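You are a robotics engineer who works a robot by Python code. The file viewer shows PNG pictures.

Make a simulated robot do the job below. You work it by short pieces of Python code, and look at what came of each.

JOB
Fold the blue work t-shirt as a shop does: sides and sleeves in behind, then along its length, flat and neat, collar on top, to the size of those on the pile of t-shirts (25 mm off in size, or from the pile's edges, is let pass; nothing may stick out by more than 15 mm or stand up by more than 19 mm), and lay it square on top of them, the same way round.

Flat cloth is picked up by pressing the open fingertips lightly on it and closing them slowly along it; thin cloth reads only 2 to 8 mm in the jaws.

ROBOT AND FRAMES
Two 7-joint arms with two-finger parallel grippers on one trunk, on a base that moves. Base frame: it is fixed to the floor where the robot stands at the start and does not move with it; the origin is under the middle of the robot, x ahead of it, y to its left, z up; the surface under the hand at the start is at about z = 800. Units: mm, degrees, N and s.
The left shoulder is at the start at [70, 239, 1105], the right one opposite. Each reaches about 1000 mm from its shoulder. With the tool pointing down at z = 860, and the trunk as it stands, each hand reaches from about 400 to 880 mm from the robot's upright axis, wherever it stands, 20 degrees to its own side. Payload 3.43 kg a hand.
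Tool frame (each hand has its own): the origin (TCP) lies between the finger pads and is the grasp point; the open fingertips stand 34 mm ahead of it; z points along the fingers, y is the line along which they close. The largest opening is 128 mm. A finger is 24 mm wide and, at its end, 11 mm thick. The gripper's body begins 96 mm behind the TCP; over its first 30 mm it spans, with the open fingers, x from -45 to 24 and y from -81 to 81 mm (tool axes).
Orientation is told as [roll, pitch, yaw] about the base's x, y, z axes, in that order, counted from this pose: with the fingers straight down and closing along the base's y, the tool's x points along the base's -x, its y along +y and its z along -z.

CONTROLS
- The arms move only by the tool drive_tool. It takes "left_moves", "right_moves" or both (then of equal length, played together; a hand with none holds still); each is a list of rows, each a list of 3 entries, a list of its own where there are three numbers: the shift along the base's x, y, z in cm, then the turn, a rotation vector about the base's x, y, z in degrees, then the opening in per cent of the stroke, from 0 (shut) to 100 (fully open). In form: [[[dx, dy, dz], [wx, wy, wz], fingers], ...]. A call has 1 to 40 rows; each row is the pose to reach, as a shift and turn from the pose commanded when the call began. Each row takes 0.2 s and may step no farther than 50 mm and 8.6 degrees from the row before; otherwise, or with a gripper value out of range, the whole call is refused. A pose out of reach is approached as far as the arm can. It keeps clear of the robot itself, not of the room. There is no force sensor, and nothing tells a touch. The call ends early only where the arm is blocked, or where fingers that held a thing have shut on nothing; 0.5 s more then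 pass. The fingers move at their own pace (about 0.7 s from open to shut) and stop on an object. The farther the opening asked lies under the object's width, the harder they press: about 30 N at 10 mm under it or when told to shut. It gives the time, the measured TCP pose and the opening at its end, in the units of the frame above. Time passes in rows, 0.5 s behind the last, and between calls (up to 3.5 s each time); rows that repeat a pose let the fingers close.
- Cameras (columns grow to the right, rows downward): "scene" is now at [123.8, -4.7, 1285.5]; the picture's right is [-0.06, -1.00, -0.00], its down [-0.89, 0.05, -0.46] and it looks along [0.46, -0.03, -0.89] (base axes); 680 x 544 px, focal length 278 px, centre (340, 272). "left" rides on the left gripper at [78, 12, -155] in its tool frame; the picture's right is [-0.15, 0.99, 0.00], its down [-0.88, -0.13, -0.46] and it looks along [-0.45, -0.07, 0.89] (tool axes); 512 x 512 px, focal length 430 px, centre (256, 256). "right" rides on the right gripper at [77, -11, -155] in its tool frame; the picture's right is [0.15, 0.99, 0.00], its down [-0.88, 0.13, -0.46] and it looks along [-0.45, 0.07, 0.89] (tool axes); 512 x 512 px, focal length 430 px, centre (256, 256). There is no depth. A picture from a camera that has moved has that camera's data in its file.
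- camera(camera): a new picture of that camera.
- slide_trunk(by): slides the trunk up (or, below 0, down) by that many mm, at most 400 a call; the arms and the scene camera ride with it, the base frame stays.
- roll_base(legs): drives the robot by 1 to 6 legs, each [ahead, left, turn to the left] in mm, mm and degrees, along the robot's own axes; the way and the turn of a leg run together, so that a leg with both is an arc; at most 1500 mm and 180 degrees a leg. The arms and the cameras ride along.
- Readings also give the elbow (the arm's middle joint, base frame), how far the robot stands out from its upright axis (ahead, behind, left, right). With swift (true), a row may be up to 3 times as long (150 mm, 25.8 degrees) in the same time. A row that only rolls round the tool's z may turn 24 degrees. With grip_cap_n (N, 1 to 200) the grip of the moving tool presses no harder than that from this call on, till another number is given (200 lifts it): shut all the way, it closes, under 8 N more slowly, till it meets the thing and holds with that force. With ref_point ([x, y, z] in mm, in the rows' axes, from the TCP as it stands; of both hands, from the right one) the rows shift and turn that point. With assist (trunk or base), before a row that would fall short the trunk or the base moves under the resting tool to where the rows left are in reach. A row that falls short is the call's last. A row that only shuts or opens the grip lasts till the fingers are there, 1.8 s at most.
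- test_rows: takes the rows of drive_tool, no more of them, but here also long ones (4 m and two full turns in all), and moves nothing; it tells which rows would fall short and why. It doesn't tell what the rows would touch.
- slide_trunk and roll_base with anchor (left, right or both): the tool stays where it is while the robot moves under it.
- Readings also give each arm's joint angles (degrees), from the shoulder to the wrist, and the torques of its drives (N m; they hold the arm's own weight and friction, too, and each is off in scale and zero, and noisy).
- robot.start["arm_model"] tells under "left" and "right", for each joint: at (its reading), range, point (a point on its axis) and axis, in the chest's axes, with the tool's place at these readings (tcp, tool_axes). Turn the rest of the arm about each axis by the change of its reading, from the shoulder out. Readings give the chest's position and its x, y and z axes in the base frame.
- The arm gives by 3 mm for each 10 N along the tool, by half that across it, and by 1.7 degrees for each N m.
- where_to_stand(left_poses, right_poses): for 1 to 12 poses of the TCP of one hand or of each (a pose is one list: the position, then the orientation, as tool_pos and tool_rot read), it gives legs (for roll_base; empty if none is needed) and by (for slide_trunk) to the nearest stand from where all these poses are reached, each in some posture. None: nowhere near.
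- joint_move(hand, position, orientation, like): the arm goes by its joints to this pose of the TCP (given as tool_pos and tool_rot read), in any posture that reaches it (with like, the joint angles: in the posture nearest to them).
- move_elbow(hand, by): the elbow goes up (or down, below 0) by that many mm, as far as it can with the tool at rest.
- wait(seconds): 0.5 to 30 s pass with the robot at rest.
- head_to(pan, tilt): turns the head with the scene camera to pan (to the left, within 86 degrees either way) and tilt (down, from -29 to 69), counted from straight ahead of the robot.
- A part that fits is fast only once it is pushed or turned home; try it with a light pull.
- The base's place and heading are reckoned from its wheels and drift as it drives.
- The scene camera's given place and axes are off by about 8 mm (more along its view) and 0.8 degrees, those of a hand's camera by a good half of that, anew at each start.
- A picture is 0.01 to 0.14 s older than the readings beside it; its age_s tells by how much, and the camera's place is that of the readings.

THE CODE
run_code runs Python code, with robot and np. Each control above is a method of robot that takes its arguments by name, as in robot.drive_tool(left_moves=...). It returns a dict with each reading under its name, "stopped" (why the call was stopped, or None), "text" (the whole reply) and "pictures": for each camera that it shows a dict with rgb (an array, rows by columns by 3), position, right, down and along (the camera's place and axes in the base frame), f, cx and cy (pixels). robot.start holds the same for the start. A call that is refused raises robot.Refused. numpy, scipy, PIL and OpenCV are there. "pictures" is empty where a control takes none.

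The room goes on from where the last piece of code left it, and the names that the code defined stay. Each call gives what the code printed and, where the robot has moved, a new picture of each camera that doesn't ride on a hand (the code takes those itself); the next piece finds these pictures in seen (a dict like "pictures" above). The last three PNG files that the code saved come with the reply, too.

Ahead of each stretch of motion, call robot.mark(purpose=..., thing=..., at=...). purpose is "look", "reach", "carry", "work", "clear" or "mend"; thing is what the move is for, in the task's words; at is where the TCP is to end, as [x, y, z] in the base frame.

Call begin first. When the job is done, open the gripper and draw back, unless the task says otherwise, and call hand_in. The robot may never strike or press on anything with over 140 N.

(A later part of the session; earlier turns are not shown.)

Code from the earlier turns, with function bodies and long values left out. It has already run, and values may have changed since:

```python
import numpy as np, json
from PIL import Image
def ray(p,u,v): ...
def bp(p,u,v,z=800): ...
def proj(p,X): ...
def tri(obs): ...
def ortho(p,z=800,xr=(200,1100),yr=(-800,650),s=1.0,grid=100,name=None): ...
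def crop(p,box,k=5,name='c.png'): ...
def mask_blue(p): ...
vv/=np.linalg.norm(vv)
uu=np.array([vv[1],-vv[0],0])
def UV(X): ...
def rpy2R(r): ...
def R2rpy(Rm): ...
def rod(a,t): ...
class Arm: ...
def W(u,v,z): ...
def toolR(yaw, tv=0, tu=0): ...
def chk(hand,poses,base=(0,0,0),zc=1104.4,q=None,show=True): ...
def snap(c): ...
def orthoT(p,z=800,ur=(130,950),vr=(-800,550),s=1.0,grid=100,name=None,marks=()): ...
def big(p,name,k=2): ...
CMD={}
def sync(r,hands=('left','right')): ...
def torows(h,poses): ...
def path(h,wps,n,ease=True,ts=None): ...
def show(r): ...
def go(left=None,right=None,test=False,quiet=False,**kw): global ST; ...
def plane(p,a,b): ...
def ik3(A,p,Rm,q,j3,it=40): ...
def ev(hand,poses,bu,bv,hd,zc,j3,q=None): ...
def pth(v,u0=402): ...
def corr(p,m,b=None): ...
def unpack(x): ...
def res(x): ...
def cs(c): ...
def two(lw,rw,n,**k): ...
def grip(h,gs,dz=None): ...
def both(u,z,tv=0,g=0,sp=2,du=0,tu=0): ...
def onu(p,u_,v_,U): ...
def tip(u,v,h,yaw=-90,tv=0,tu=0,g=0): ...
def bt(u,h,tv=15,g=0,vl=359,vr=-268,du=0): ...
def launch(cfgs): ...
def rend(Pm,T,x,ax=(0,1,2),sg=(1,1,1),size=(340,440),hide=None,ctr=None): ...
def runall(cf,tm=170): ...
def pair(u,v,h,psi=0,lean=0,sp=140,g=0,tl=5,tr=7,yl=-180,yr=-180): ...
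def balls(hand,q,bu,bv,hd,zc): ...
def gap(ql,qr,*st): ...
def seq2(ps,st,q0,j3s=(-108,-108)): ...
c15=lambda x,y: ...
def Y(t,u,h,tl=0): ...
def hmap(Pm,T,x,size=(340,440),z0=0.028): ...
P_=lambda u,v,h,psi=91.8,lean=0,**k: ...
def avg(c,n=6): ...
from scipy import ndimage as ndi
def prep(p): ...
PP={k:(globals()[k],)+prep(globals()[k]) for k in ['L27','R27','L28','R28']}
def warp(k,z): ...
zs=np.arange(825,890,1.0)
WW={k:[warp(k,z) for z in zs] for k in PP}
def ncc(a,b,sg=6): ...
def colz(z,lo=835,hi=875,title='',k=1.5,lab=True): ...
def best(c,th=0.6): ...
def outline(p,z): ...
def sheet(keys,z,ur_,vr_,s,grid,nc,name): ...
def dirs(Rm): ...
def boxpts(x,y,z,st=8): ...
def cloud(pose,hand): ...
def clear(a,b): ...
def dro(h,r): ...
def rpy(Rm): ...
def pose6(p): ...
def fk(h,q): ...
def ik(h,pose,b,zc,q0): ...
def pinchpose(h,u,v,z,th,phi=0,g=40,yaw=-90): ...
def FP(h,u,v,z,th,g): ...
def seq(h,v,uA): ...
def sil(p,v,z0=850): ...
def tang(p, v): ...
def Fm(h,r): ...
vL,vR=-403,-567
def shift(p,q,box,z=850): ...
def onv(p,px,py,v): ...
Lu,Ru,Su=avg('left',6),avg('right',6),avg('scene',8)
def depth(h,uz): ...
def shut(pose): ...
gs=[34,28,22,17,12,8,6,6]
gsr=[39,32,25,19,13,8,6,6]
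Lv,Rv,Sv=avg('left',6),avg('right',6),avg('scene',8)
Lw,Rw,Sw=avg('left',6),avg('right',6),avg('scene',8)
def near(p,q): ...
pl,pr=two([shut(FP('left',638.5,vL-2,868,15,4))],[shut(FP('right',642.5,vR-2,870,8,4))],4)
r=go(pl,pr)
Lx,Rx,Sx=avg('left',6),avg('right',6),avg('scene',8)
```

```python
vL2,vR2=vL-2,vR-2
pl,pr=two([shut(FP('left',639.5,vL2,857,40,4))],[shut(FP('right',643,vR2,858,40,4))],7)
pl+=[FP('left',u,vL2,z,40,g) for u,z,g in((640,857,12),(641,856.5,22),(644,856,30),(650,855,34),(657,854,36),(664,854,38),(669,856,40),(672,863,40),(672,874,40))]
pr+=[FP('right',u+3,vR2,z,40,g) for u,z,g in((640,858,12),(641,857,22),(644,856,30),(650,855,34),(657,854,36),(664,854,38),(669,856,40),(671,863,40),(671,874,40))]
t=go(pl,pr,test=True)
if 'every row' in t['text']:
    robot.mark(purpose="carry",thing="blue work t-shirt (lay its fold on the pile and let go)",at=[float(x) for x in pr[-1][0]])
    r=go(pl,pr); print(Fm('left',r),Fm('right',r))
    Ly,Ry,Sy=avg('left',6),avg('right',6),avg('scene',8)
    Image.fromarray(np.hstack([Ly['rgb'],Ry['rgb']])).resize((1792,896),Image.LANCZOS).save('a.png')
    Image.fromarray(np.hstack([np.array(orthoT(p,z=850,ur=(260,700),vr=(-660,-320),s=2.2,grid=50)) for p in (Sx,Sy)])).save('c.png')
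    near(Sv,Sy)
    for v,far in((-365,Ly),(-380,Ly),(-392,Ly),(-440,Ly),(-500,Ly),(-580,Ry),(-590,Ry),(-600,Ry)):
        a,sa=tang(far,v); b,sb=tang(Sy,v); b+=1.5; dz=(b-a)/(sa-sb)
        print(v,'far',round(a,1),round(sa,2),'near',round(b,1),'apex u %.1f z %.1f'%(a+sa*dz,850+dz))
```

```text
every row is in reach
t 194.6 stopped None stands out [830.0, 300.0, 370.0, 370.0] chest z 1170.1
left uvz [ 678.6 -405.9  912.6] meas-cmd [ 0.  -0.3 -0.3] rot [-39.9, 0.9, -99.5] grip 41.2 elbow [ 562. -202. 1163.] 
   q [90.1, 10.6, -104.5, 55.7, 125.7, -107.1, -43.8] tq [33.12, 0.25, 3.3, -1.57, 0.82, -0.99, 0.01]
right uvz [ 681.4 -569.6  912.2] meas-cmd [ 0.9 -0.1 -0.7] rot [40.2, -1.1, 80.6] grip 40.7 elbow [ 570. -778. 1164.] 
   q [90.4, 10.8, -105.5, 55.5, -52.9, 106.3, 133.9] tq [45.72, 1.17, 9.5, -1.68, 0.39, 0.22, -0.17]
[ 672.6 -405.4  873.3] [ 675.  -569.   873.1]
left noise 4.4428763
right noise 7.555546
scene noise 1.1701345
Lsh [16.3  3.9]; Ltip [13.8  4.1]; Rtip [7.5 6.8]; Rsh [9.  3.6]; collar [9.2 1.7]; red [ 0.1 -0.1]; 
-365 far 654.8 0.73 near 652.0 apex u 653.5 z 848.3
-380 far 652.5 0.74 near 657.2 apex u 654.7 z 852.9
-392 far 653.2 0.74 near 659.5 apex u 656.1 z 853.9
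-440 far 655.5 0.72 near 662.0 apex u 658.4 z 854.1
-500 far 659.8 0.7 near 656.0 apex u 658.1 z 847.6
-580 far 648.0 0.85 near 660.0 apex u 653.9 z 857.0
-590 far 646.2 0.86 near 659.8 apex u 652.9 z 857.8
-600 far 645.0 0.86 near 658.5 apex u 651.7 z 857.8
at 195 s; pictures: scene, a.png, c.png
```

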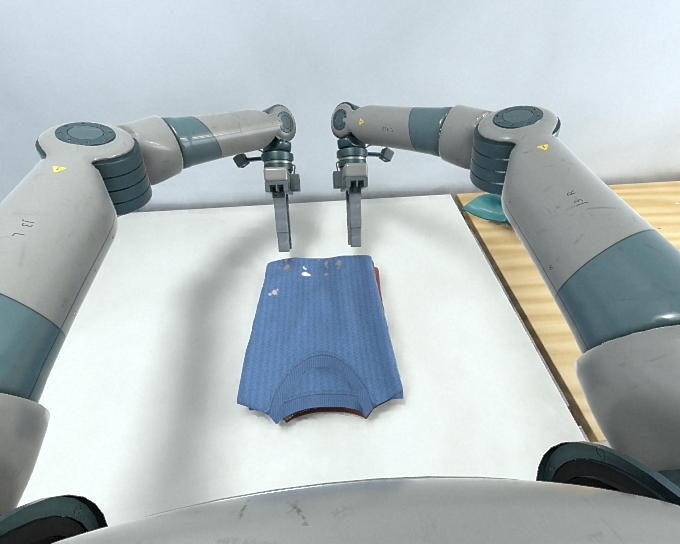

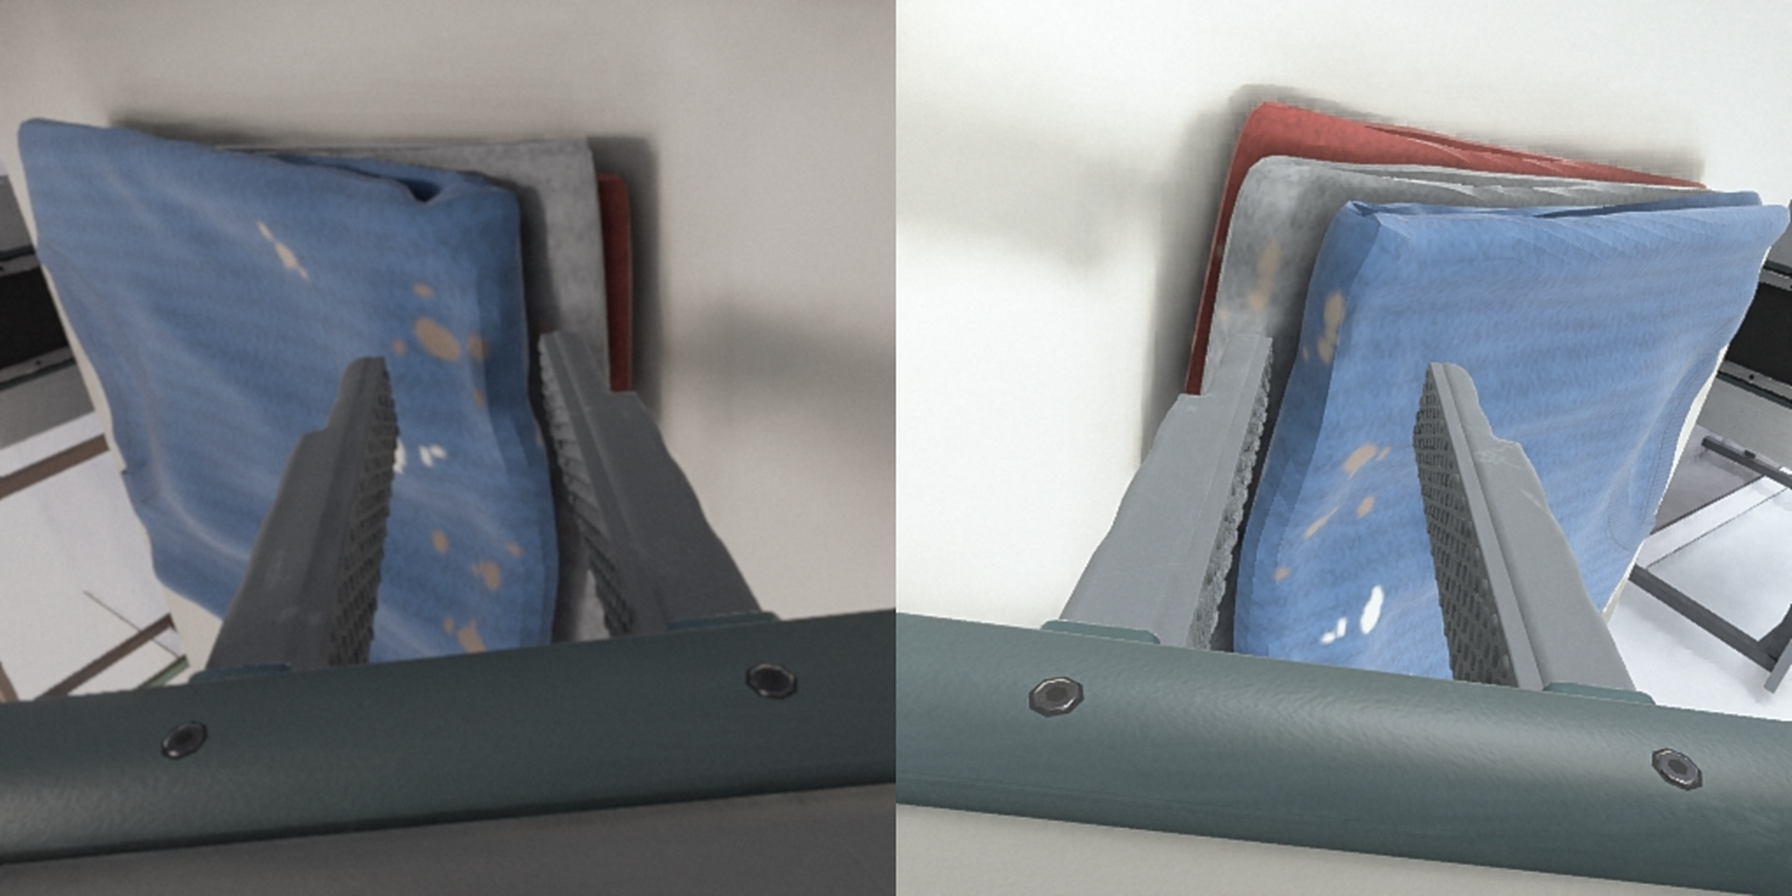

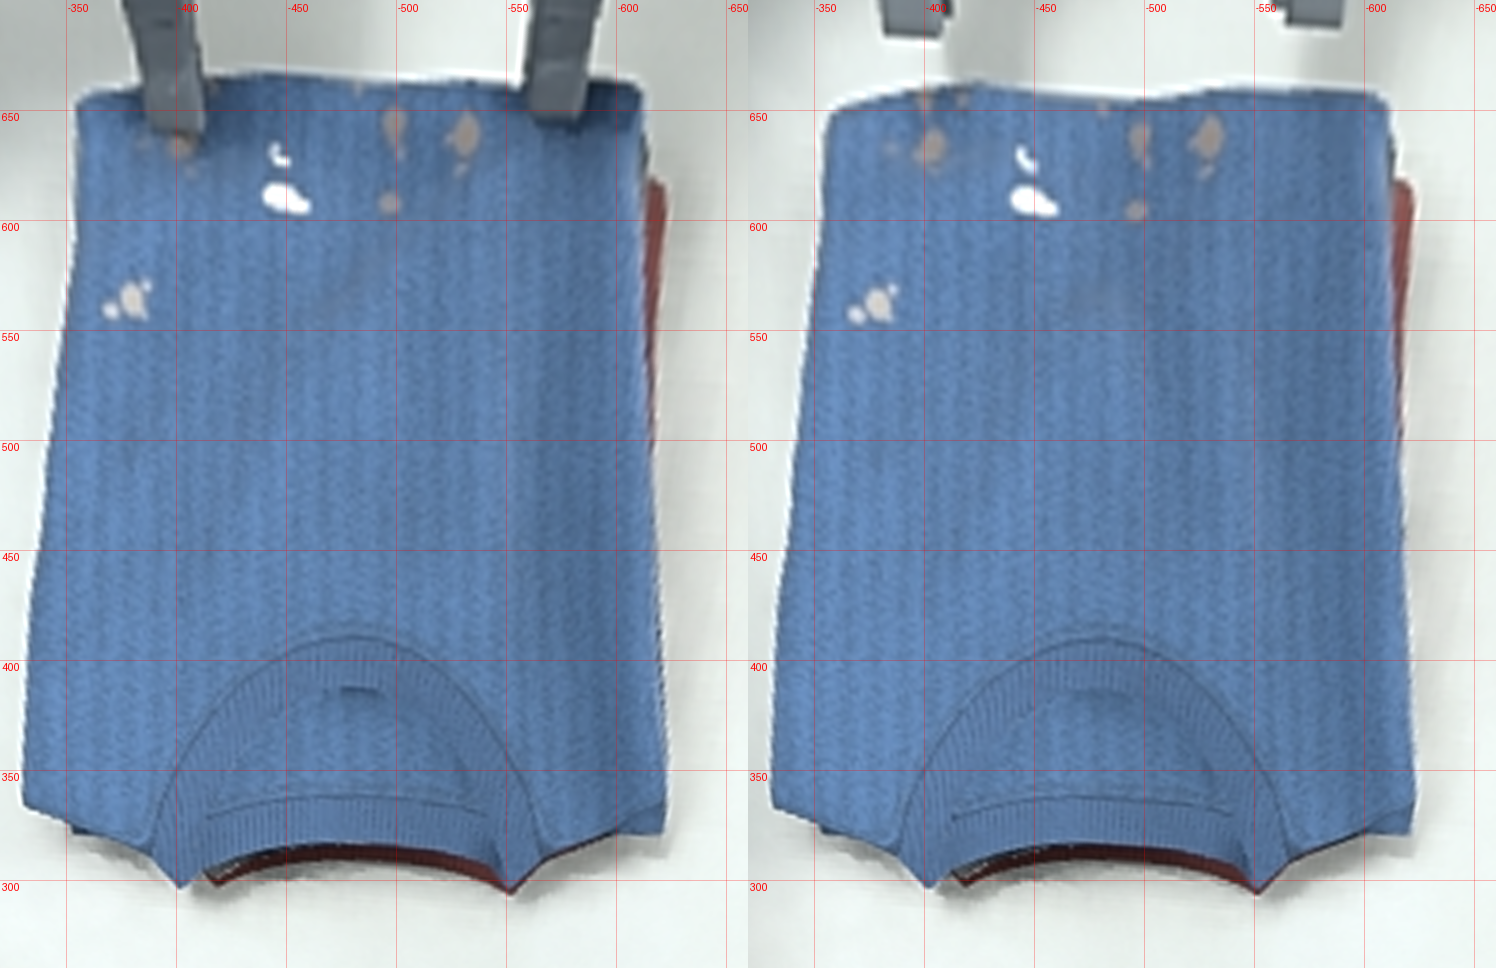

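```python
print('A',onv(Ly,478/1.75,348/1.75,-402),'B',onv(Ly,437/1.75,338/1.75,-404),'small',onv(Ly,423/1.75,290/1.75,-386),'R',onv(Ry,(1335-896)/1.75,308/1.75,-583),onv(Ry,(1327-896)/1.75,345/1.75,-572))
def spot(p,u,v,z=858,rad=7):
    c=proj(p,W(u,v,z)); f=p['f32']; s=f[...,0]-f[...,2]; x0,y0=int(c[0]),int(c[1]); w=s[y0-rad:y0+rad+1,x0-rad:x0+rad+1]; w=np.clip(w-np.percentile(w,60),0,None)**2
    yy,xx=np.mgrid[y0-rad:y0+rad+1,x0-rad:x0+rad+1]; return (w*xx).sum()/w.sum()+.5,(w*yy).sum()/w.sum()+.5
def t3(obs):
    X=tri(obs); X=X[0] if isinstance(X,tuple) else X; return np.r_[UV(np.array(X)),X[2]].round(1)
for nm,(su,sv),hp,(px,py) in(('A',(655,-400),Ly,(478,348)),('B',(633,-402),Ly,(437,338)),('small',(633,-385),Ly,(423,290)),('c',(655,-418),Ly,(478,397)),('d',(651,-481),Ly,(514,550)),('e',(638,-530),Ry,(1360-896,458)),('f',(640,-498),Ry,(1318-896,523))):
    a=spot(Sy,su,sv,850,2); print(nm,t3([(Sy,*a),(hp,px/1.75,py/1.75)]))
Image.fromarray(np.vstack([np.array(orthoT(p,z=z,ur=(600,690),vr=(-650,-320),s=4,grid=10)) for p,z in((Ly,824),(Ry,824),(Ly,858),(Ry,858))])).save('b.png')
```

```text
A [649.  867.2] B [627.1 860.9] small [630.4 867.8] R [644.5 858.2] [646.4 859.7]
A [ 646.7 -402.1  864.8]
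B [ 625.5 -405.3  859.1]
small [ 623.3 -388.1  860.7]
c [ 647.  -418.8  867.1]
d [ 649.4 -480.6  859.2]
e [ 625.8 -529.8  863.4]
f [ 631.8 -499.3  855.5]
at 195 s; pictures: b.png
```

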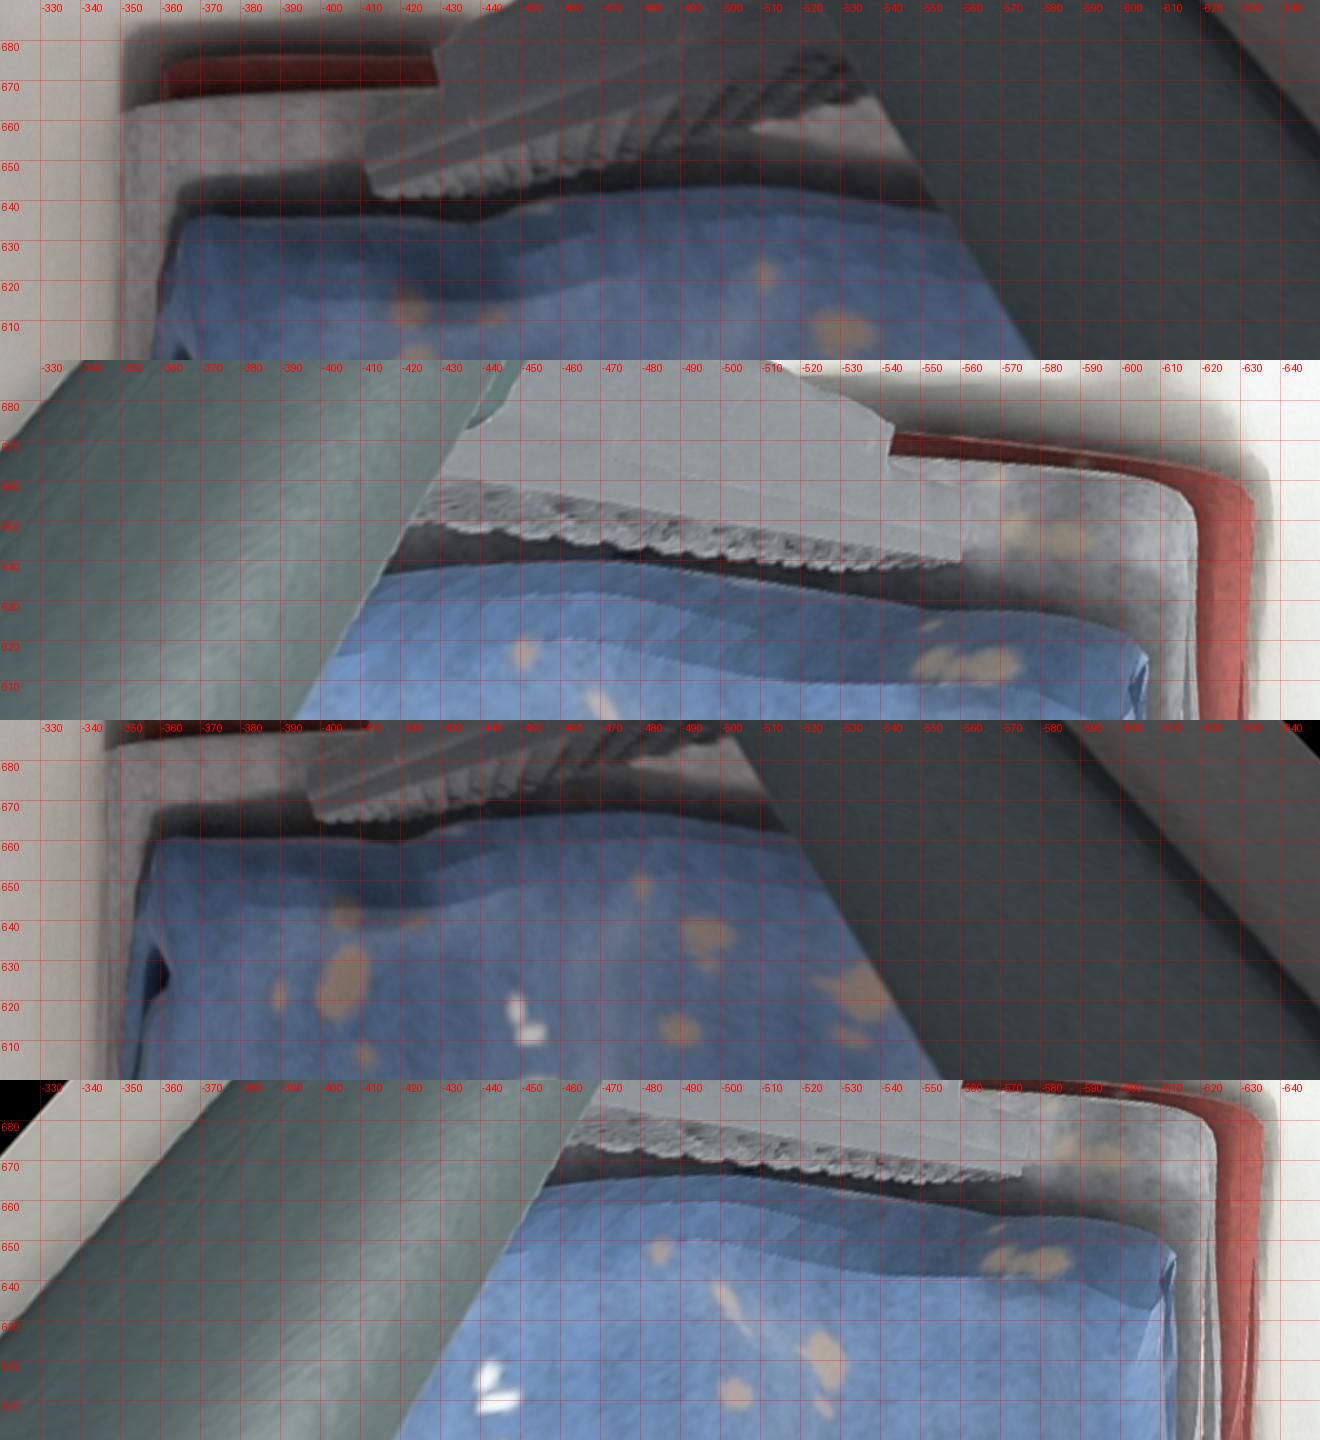

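```python
YL,YR=-88.5,-268.5
pl,pr=two([tip(642,-401,92,yaw=YL,tv=-16,g=20),tip(634,-398,74,yaw=YL,tv=-3,g=15),tip(634,-398,49,yaw=YL,tv=0,g=15)],
          [tip(640,-578,92,yaw=YR,tv=-16,g=20),tip(631,-584,74,yaw=YR,tv=-3,g=15),tip(631,-584,49,yaw=YR,tv=0,g=15)],14,ts=[0,.42,.7,1])
sv={k:list(v) for k,v in CMD.items()}; CMD['left']=list(pl[-1]); CMD['right']=list(pr[-1])
ul,ur_=two([tip(634,-398,82,yaw=YL,g=15),tip(612,-398,128,yaw=YL,g=100)],[tip(631,-584,82,yaw=YR,g=15),tip(612,-580,128,yaw=YR,g=100)],6); CMD.update(sv)
t=go(pl+ul,pr+ur_,test=True)
if 'every row' in t['text']:
    robot.mark(purpose="work",thing="blue work t-shirt (pat the fold flat)",at=[float(x) for x in pr[-1][0]])
    r=go(pl,pr)
    robot.mark(purpose="clear",thing="blue work t-shirt",at=[float(x) for x in ur_[-1][0]])
    r=go(ul,ur_)
    Lz,Rz,Sz=avg('left',8),avg('right',8),avg('scene',8)
    Image.fromarray(np.hstack([Lz['rgb'],Rz['rgb']])).resize((1792,896),Image.LANCZOS).save('a.png')
    Image.fromarray(np.vstack([np.array(orthoT(p,z=z,ur=(620,690),vr=(-650,-320),s=4,grid=10)) for p,z in((Lz,825),(Rz,825),(Lz,850),(Rz,850))])).save('b.png')
```

```text
every row is in reach
t 198.2 stopped None stands out [630.0, 300.0, 480.0, 480.0] chest z 1170.4
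left uvz [ 633.4 -398.2  883.8] meas-cmd [-0.6 -0.2  0.8] rot [0.0, -0.2, -99.1] grip 15.0 elbow [ 530.  -90. 1221.] 
   q [98.8, 26.0, -109.7, 106.5, 93.2, -72.4, -10.6] tq [26.66, -0.61, 4.63, -0.4, 0.44, -0.35, 0.21]
right uvz [ 631.2 -583.8  884. ] meas-cmd [0.2 0.2 1. ] rot [0.1, 0.1, 81.0] grip 14.5 elbow [ 537. -892. 1227.] 
   q [99.8, 26.4, -111.0, 107.6, -86.6, 71.7, 168.2] tq [36.13, -0.53, 9.7, -1.51, -0.05, -0.07, -0.1]
t 199.9 stopped None stands out [610.0, 300.0, 480.0, 480.0] chest z 1171.1
left uvz [ 612.  -397.6  961.1] meas-cmd [ 0.   0.4 -0.9] rot [0.0, -0.1, -99.1] grip 99.6 elbow [ 515.  -80. 1268.] 
   q [105.5, 27.7, -105.9, 111.0, 99.8, -77.2, -8.9] tq [27.92, 0.2, 6.31, -0.67, 0.32, -0.45, 0.03]
right uvz [ 612.7 -580.1  962. ] meas-cmd [ 0.7 -0.1  0. ] rot [0.1, 0.1, 81.0] grip 99.8 elbow [ 525. -900. 1272.] 
   q [106.2, 27.6, -106.6, 111.3, -79.8, 76.7, 169.7] tq [36.66, -1.02, 11.24, -2.3, 0.04, -0.02, -0.14]
left noise 4.822584
right noise 6.7089
scene noise 1.167894
at 200 s; pictures: scene, a.png, b.png
```

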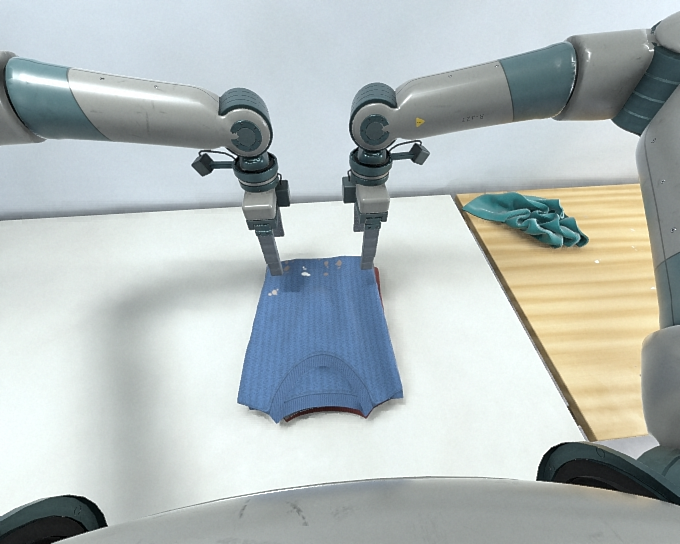

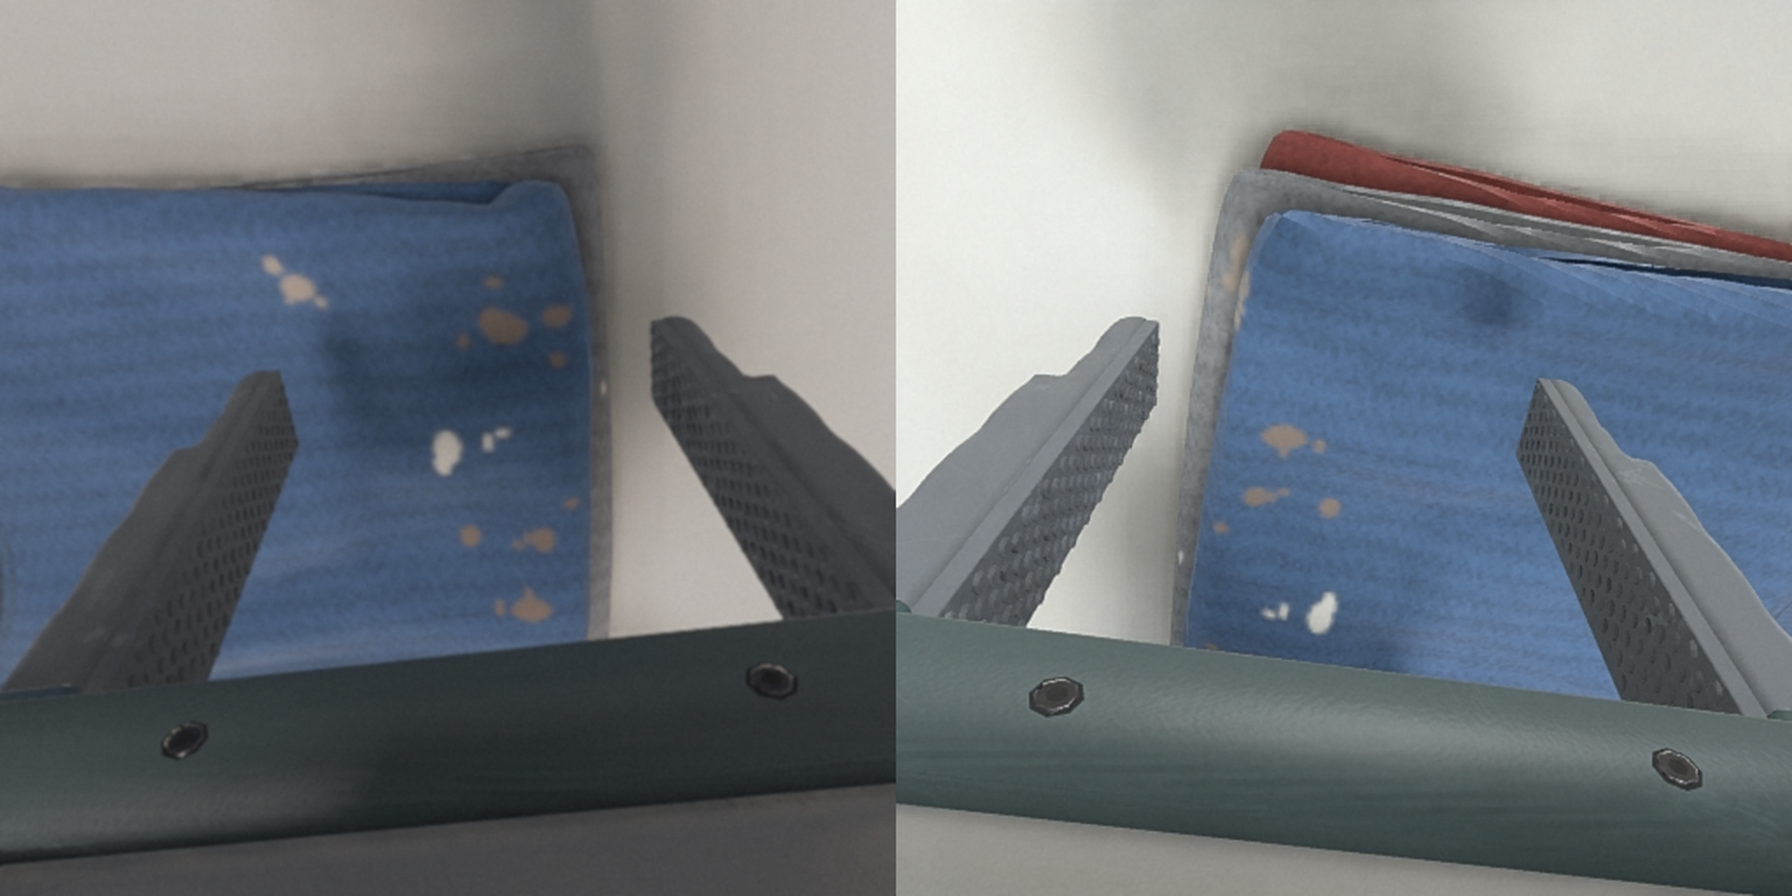

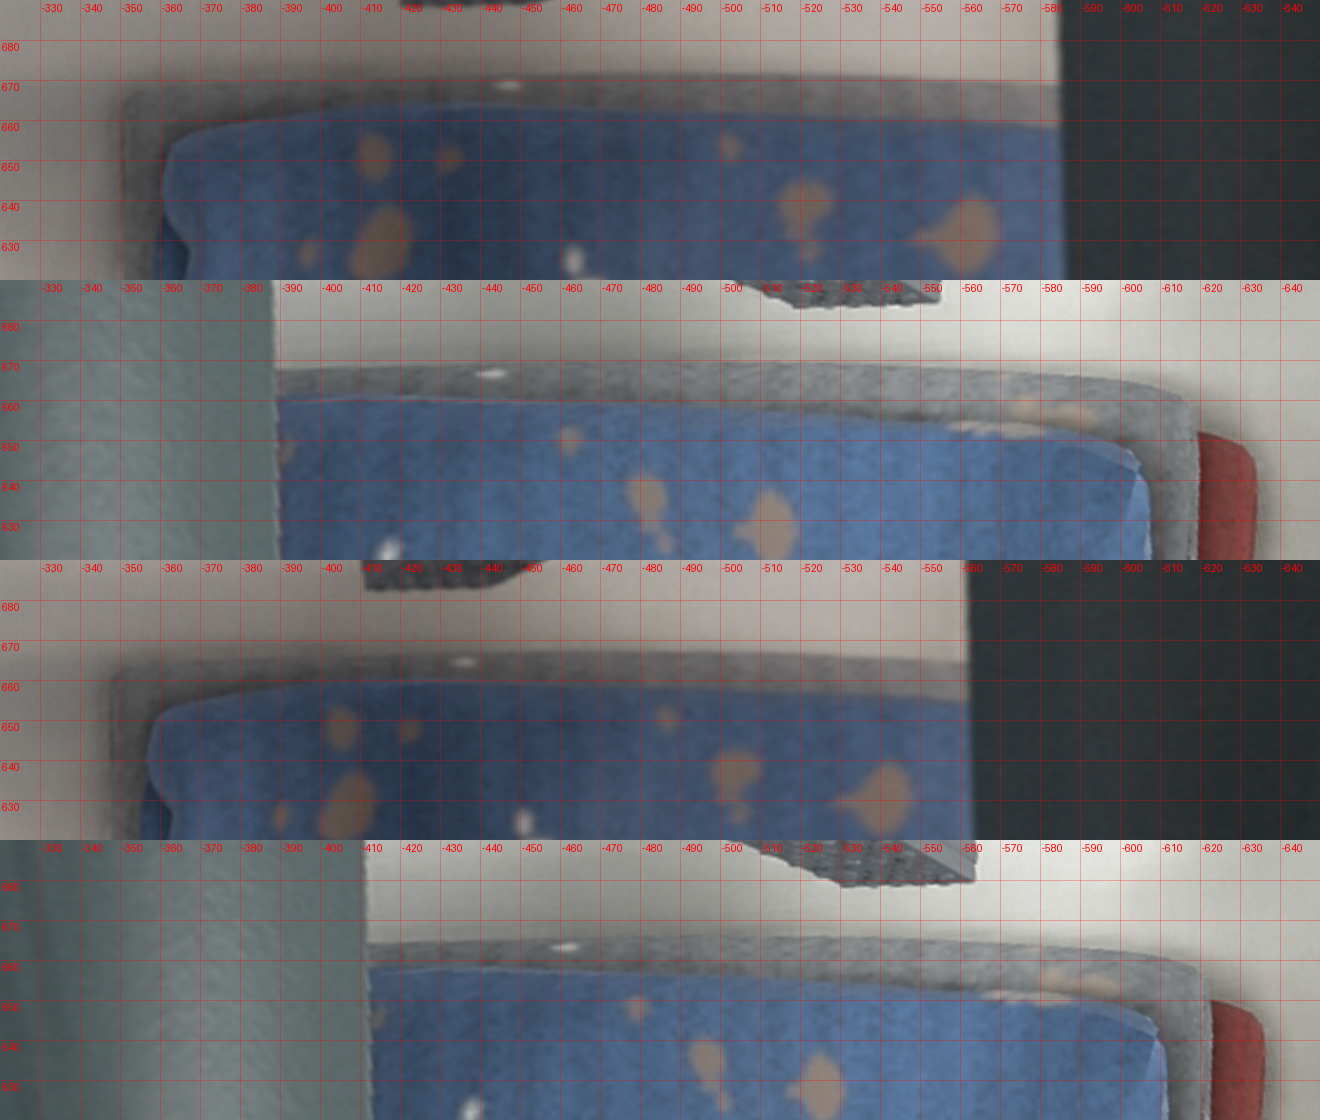

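```python
wl,wr=two([tip(475,-395,200,yaw=YL,g=128)],[tip(475,-575,200,yaw=YR,g=128)],7)
t=go(wl,wr,test=True)
if 'every row' in t['text']:
    robot.mark(purpose="clear",thing="blue work t-shirt",at=[float(x) for x in wr[-1][0]])
    r=go(wl,wr)
    LA,RA,SA=avg('left',10),avg('right',10),avg('scene',10)
    Image.fromarray(np.hstack([LA['rgb'],RA['rgb']])).resize((1792,896),Image.LANCZOS).save('a.png')
    for k in ['Lz','Rz','LA','RA']:
        PP[k]=(globals()[k],)+prep(globals()[k]); WW[k]=[warp(k,z) for z in zs]
    ims=[];ZZ={}
    for pr_ in [('Lz','LA'),('Rz','RA'),('LA','RA'),('Lz','Rz')]:
        c,w=ncc(*pr_,4); ZZ[pr_]=best(c); ims.append(colz(ZZ[pr_],title=str(pr_),k=1.6))
    Image.fromarray(np.vstack([np.hstack(ims[:2]),np.hstack(ims[2:])])).save('h.png')
    Image.fromarray(np.hstack([np.array(orthoT(p,z=850,ur=(270,700),vr=(-660,-300),s=1.7,grid=50)) for p in (SA,LA,RA)])).save('b.png')
```

```text
every row is in reach
t 201.7 stopped None stands out [500.0, 300.0, 500.0, 420.0] chest z 1170.7
left uvz [ 474.9 -394.4 1033.5] meas-cmd [-0.1  0.6 -0.5] rot [0.3, -0.2, -99.0] grip 126.5 elbow [ 485.  -62. 1331.] 
   q [115.4, 30.4, -99.8, 133.0, 108.0, -77.9, 9.6] tq [23.66, -2.02, 5.21, -2.41, 0.3, -0.5, 0.26]
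right uvz [ 475.3 -575.1 1033.4] meas-cmd [ 0.3 -0.1 -0.6] rot [-0.1, 0.1, 81.0] grip 125.8 elbow [ 418. -831. 1486.] 
   q [141.9, 16.8, -130.8, 132.4, -57.4, 47.3, 173.0] tq [27.13, 0.09, 5.93, -4.58, 0.08, 0.04, -0.17]
left noise 4.8994803
right noise 6.767286
scene noise 1.1948884
at 202 s; pictures: scene, a.png, h.png, b.png
```

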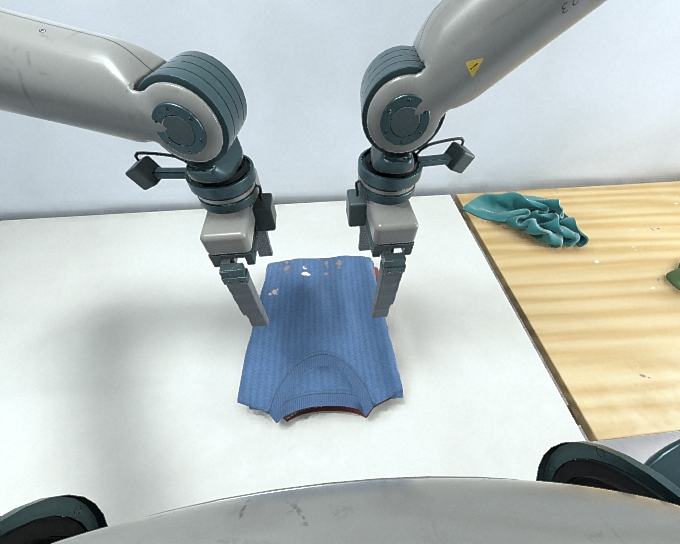

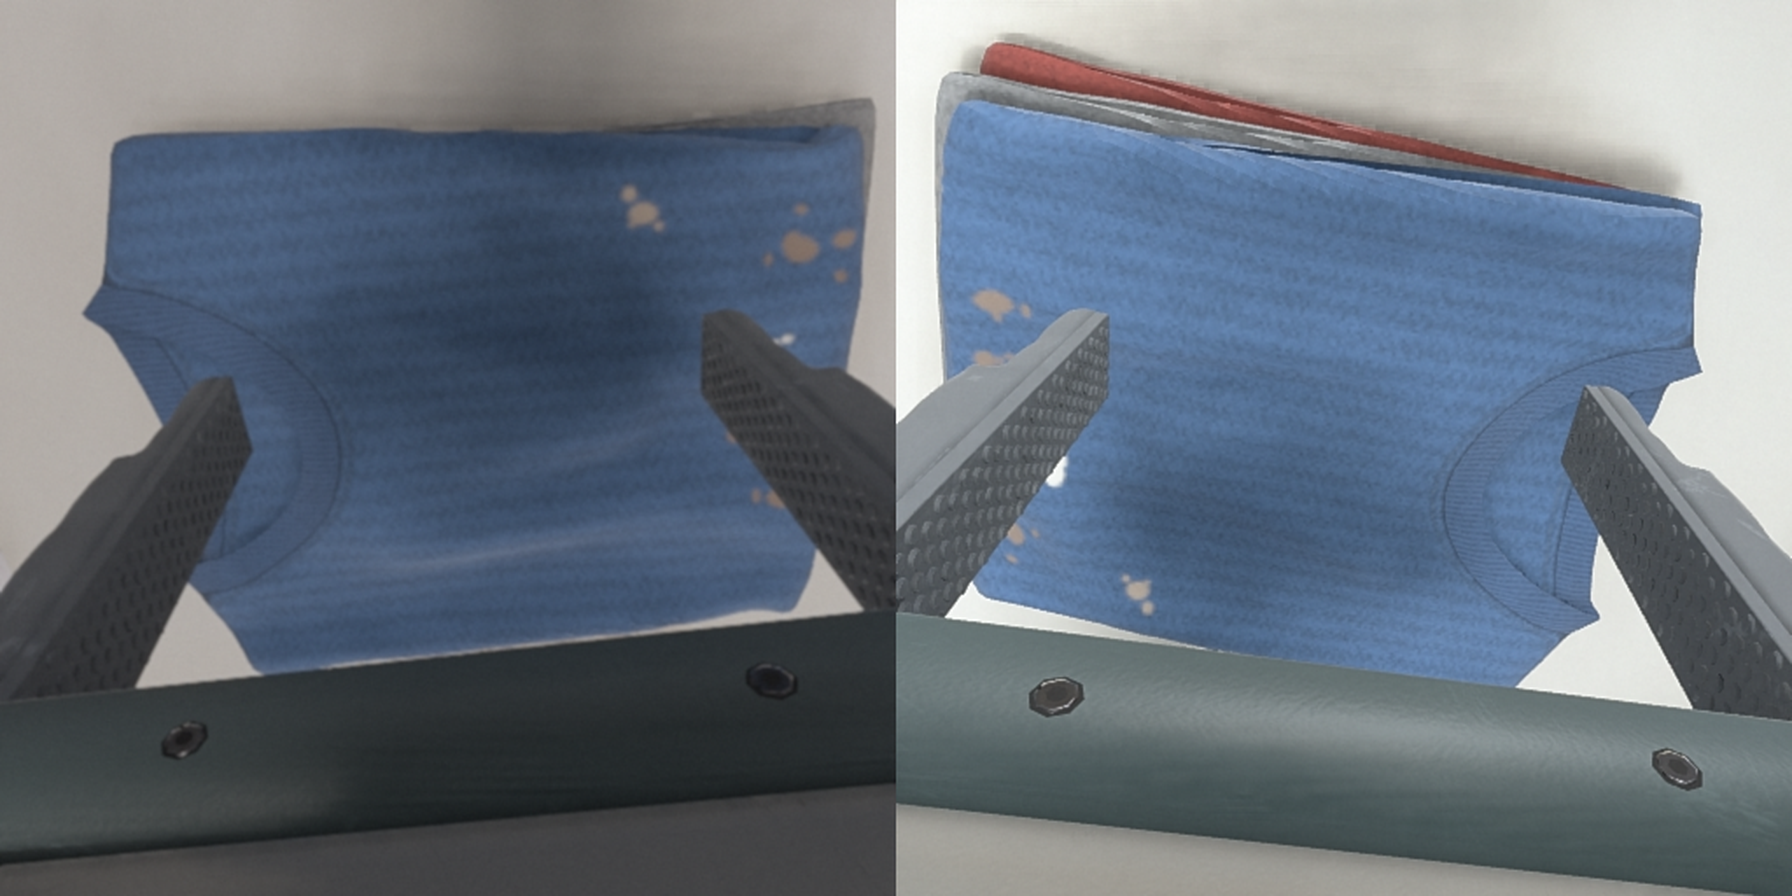

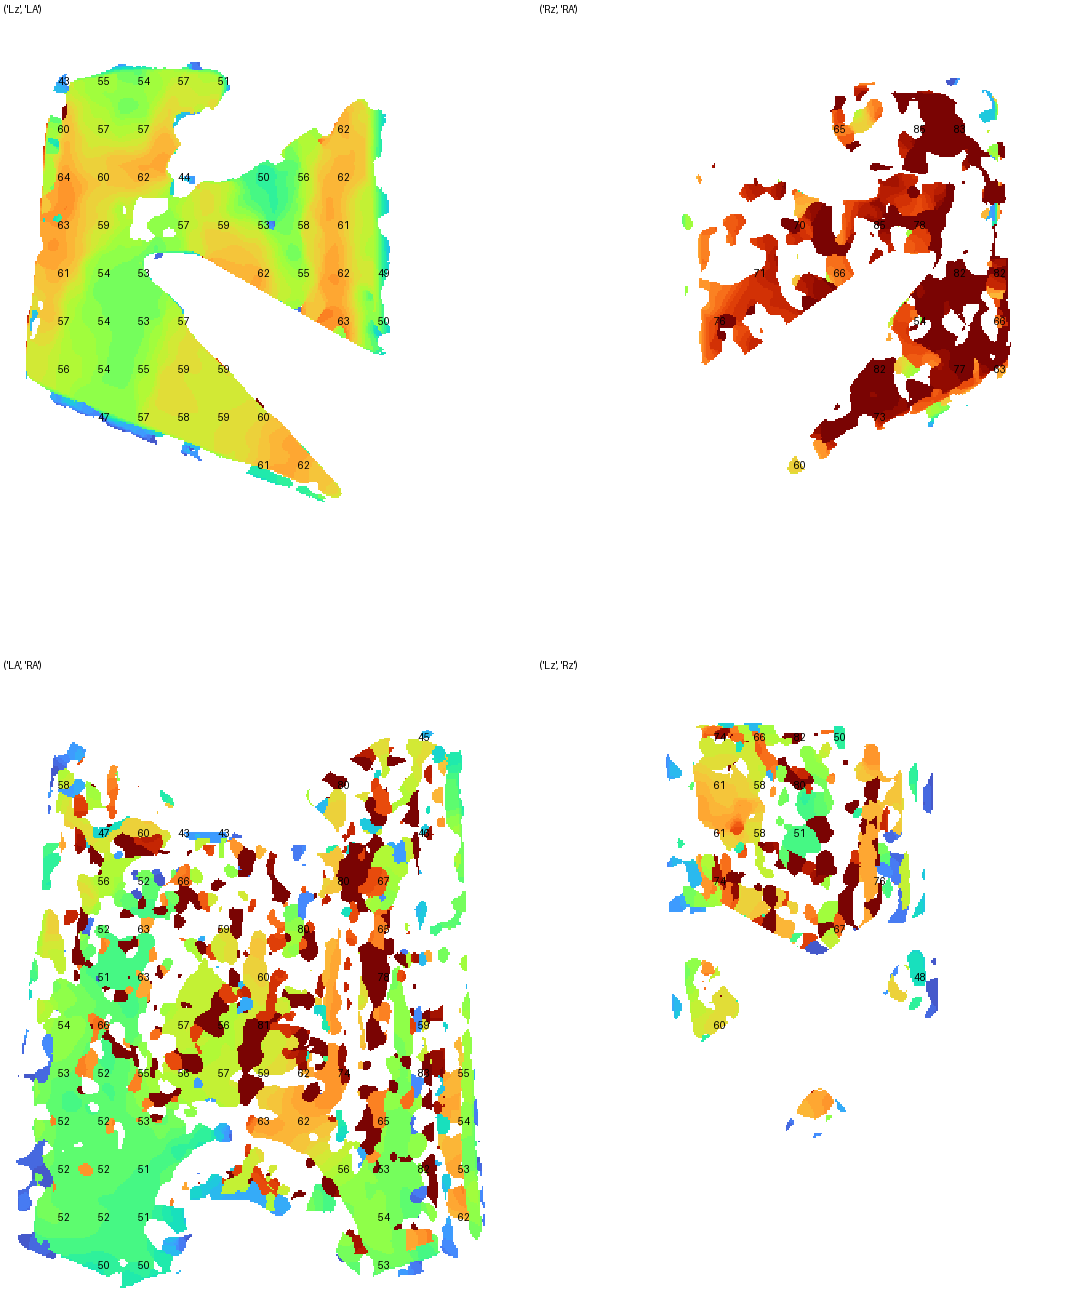

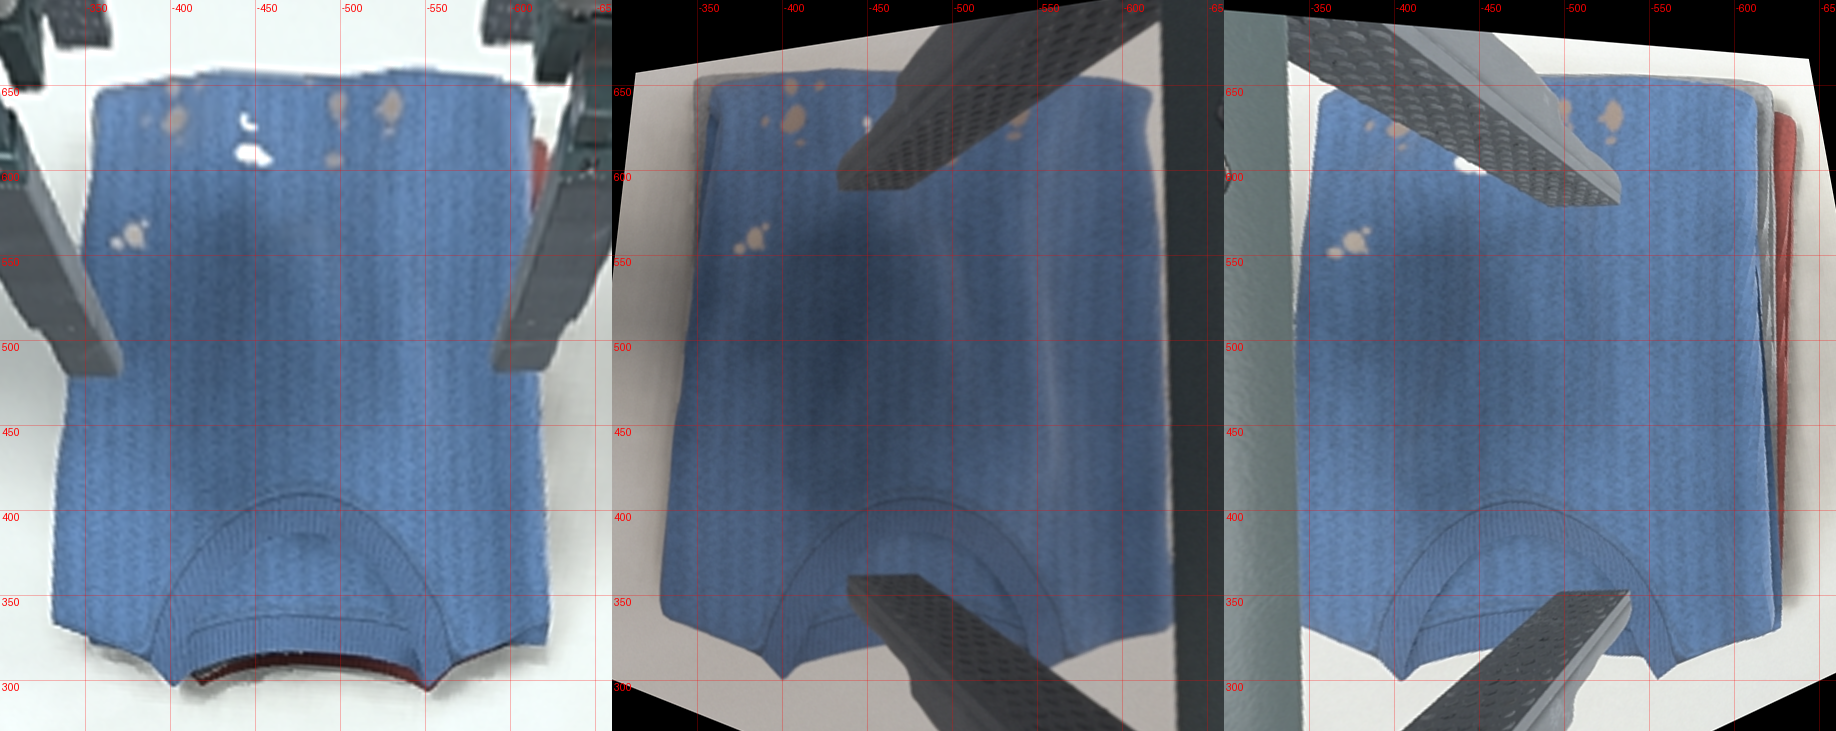

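```python
RB=avg('right',12); LB=avg('left',12)
print(UV(RA['position']).round(1),RA['position'][2].round(1),UV(RB['position']).round(1),RB['position'][2].round(1))
for k in ['RB','LB']:
    PP[k]=(globals()[k],)+prep(globals()[k]); WW[k]=[warp(k,z) for z in zs]
def score(a,b,du,dv):
    q=dict(PP[b][0]); q['position']=q['position']+du*uu+dv*vv; PP['tmp']=(q,)+PP[b][1:]; WW['tmp']=[warp('tmp',z) for z in zs]
    c,w=ncc(a,'tmp',4); m=c.max(0); return m[m>0].mean(),c
res=[(score('Rz','RB',0,dv)[0],dv) for dv in(-4,-3,-2,-1,0,1,2,3,4)]; print(np.round(res,2).tolist())
dv=max(res)[1]; _,c=score('Rz','RB',0,dv); zR=best(c)
c,w=ncc('Lz','LB',4); zL=best(c)
res=[(score('LB','RB',du,dv)[0],du) for du in(-2,-1,0,1,2,3,4)]; print(np.round(res,2).tolist())
_,c=score('LB','RB',max(res)[1],dv); zC=best(c,0.7)
ov=~np.isnan(zR)&~np.isnan(zL); print('R-L offset',np.median((zR-zL)[ov]))
Image.fromarray(np.hstack([colz(z,title=t,k=1.7) for z,t in((zL,'L'),(zR,'R'),(zC,'LR'))])).save('h.png')
for z in(zL,zR,zC): print(np.nanpercentile(ndi.median_filter(np.nan_to_num(z,nan=0),9)[~np.isnan(z)],[50,90,99,99.9]))
```

```text
right noise 4.60152
left noise 5.846045
[ 489.8 -652.1] 1186.5 [ 489.8 -652.1] 1186.5
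[[0.36, -4.0], [0.38, -3.0], [0.42, -2.0], [0.49, -1.0], [0.55, 0.0], [0.66, 1.0], [0.78, 2.0], [0.71, 3.0], [0.59, 4.0]]
[[0.6, -2.0], [0.61, -1.0], [0.67, 0.0], [0.75, 1.0], [0.78, 2.0], [0.71, 3.0], [0.63, 4.0]]
R-L offset -1.0
[858. 862. 864. 865.]
[858. 864. 866. 880.]
[856. 863. 867. 884.]
at 202 s; pictures: h.png
```

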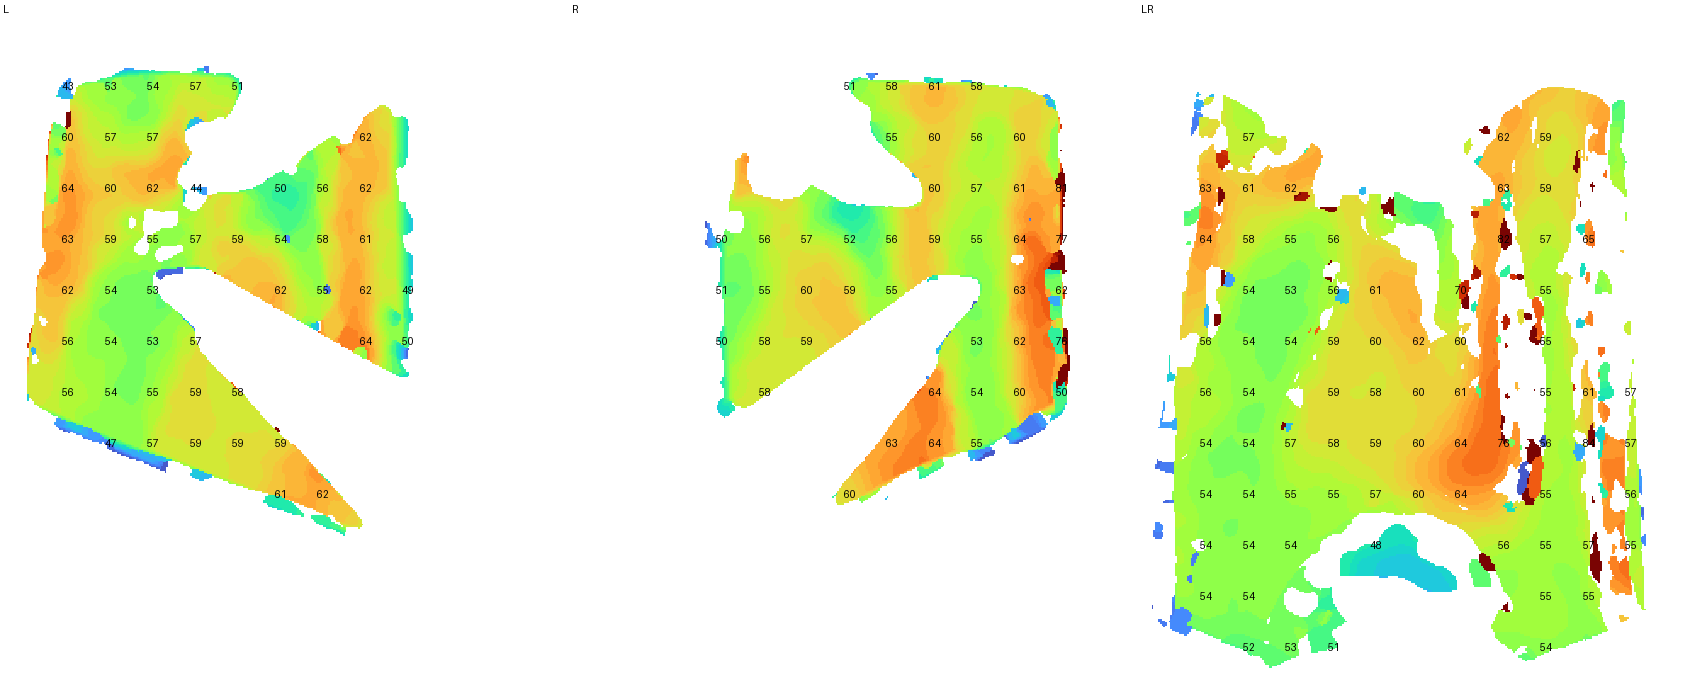

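Request:
hand_in()

```text
Handed in.
```

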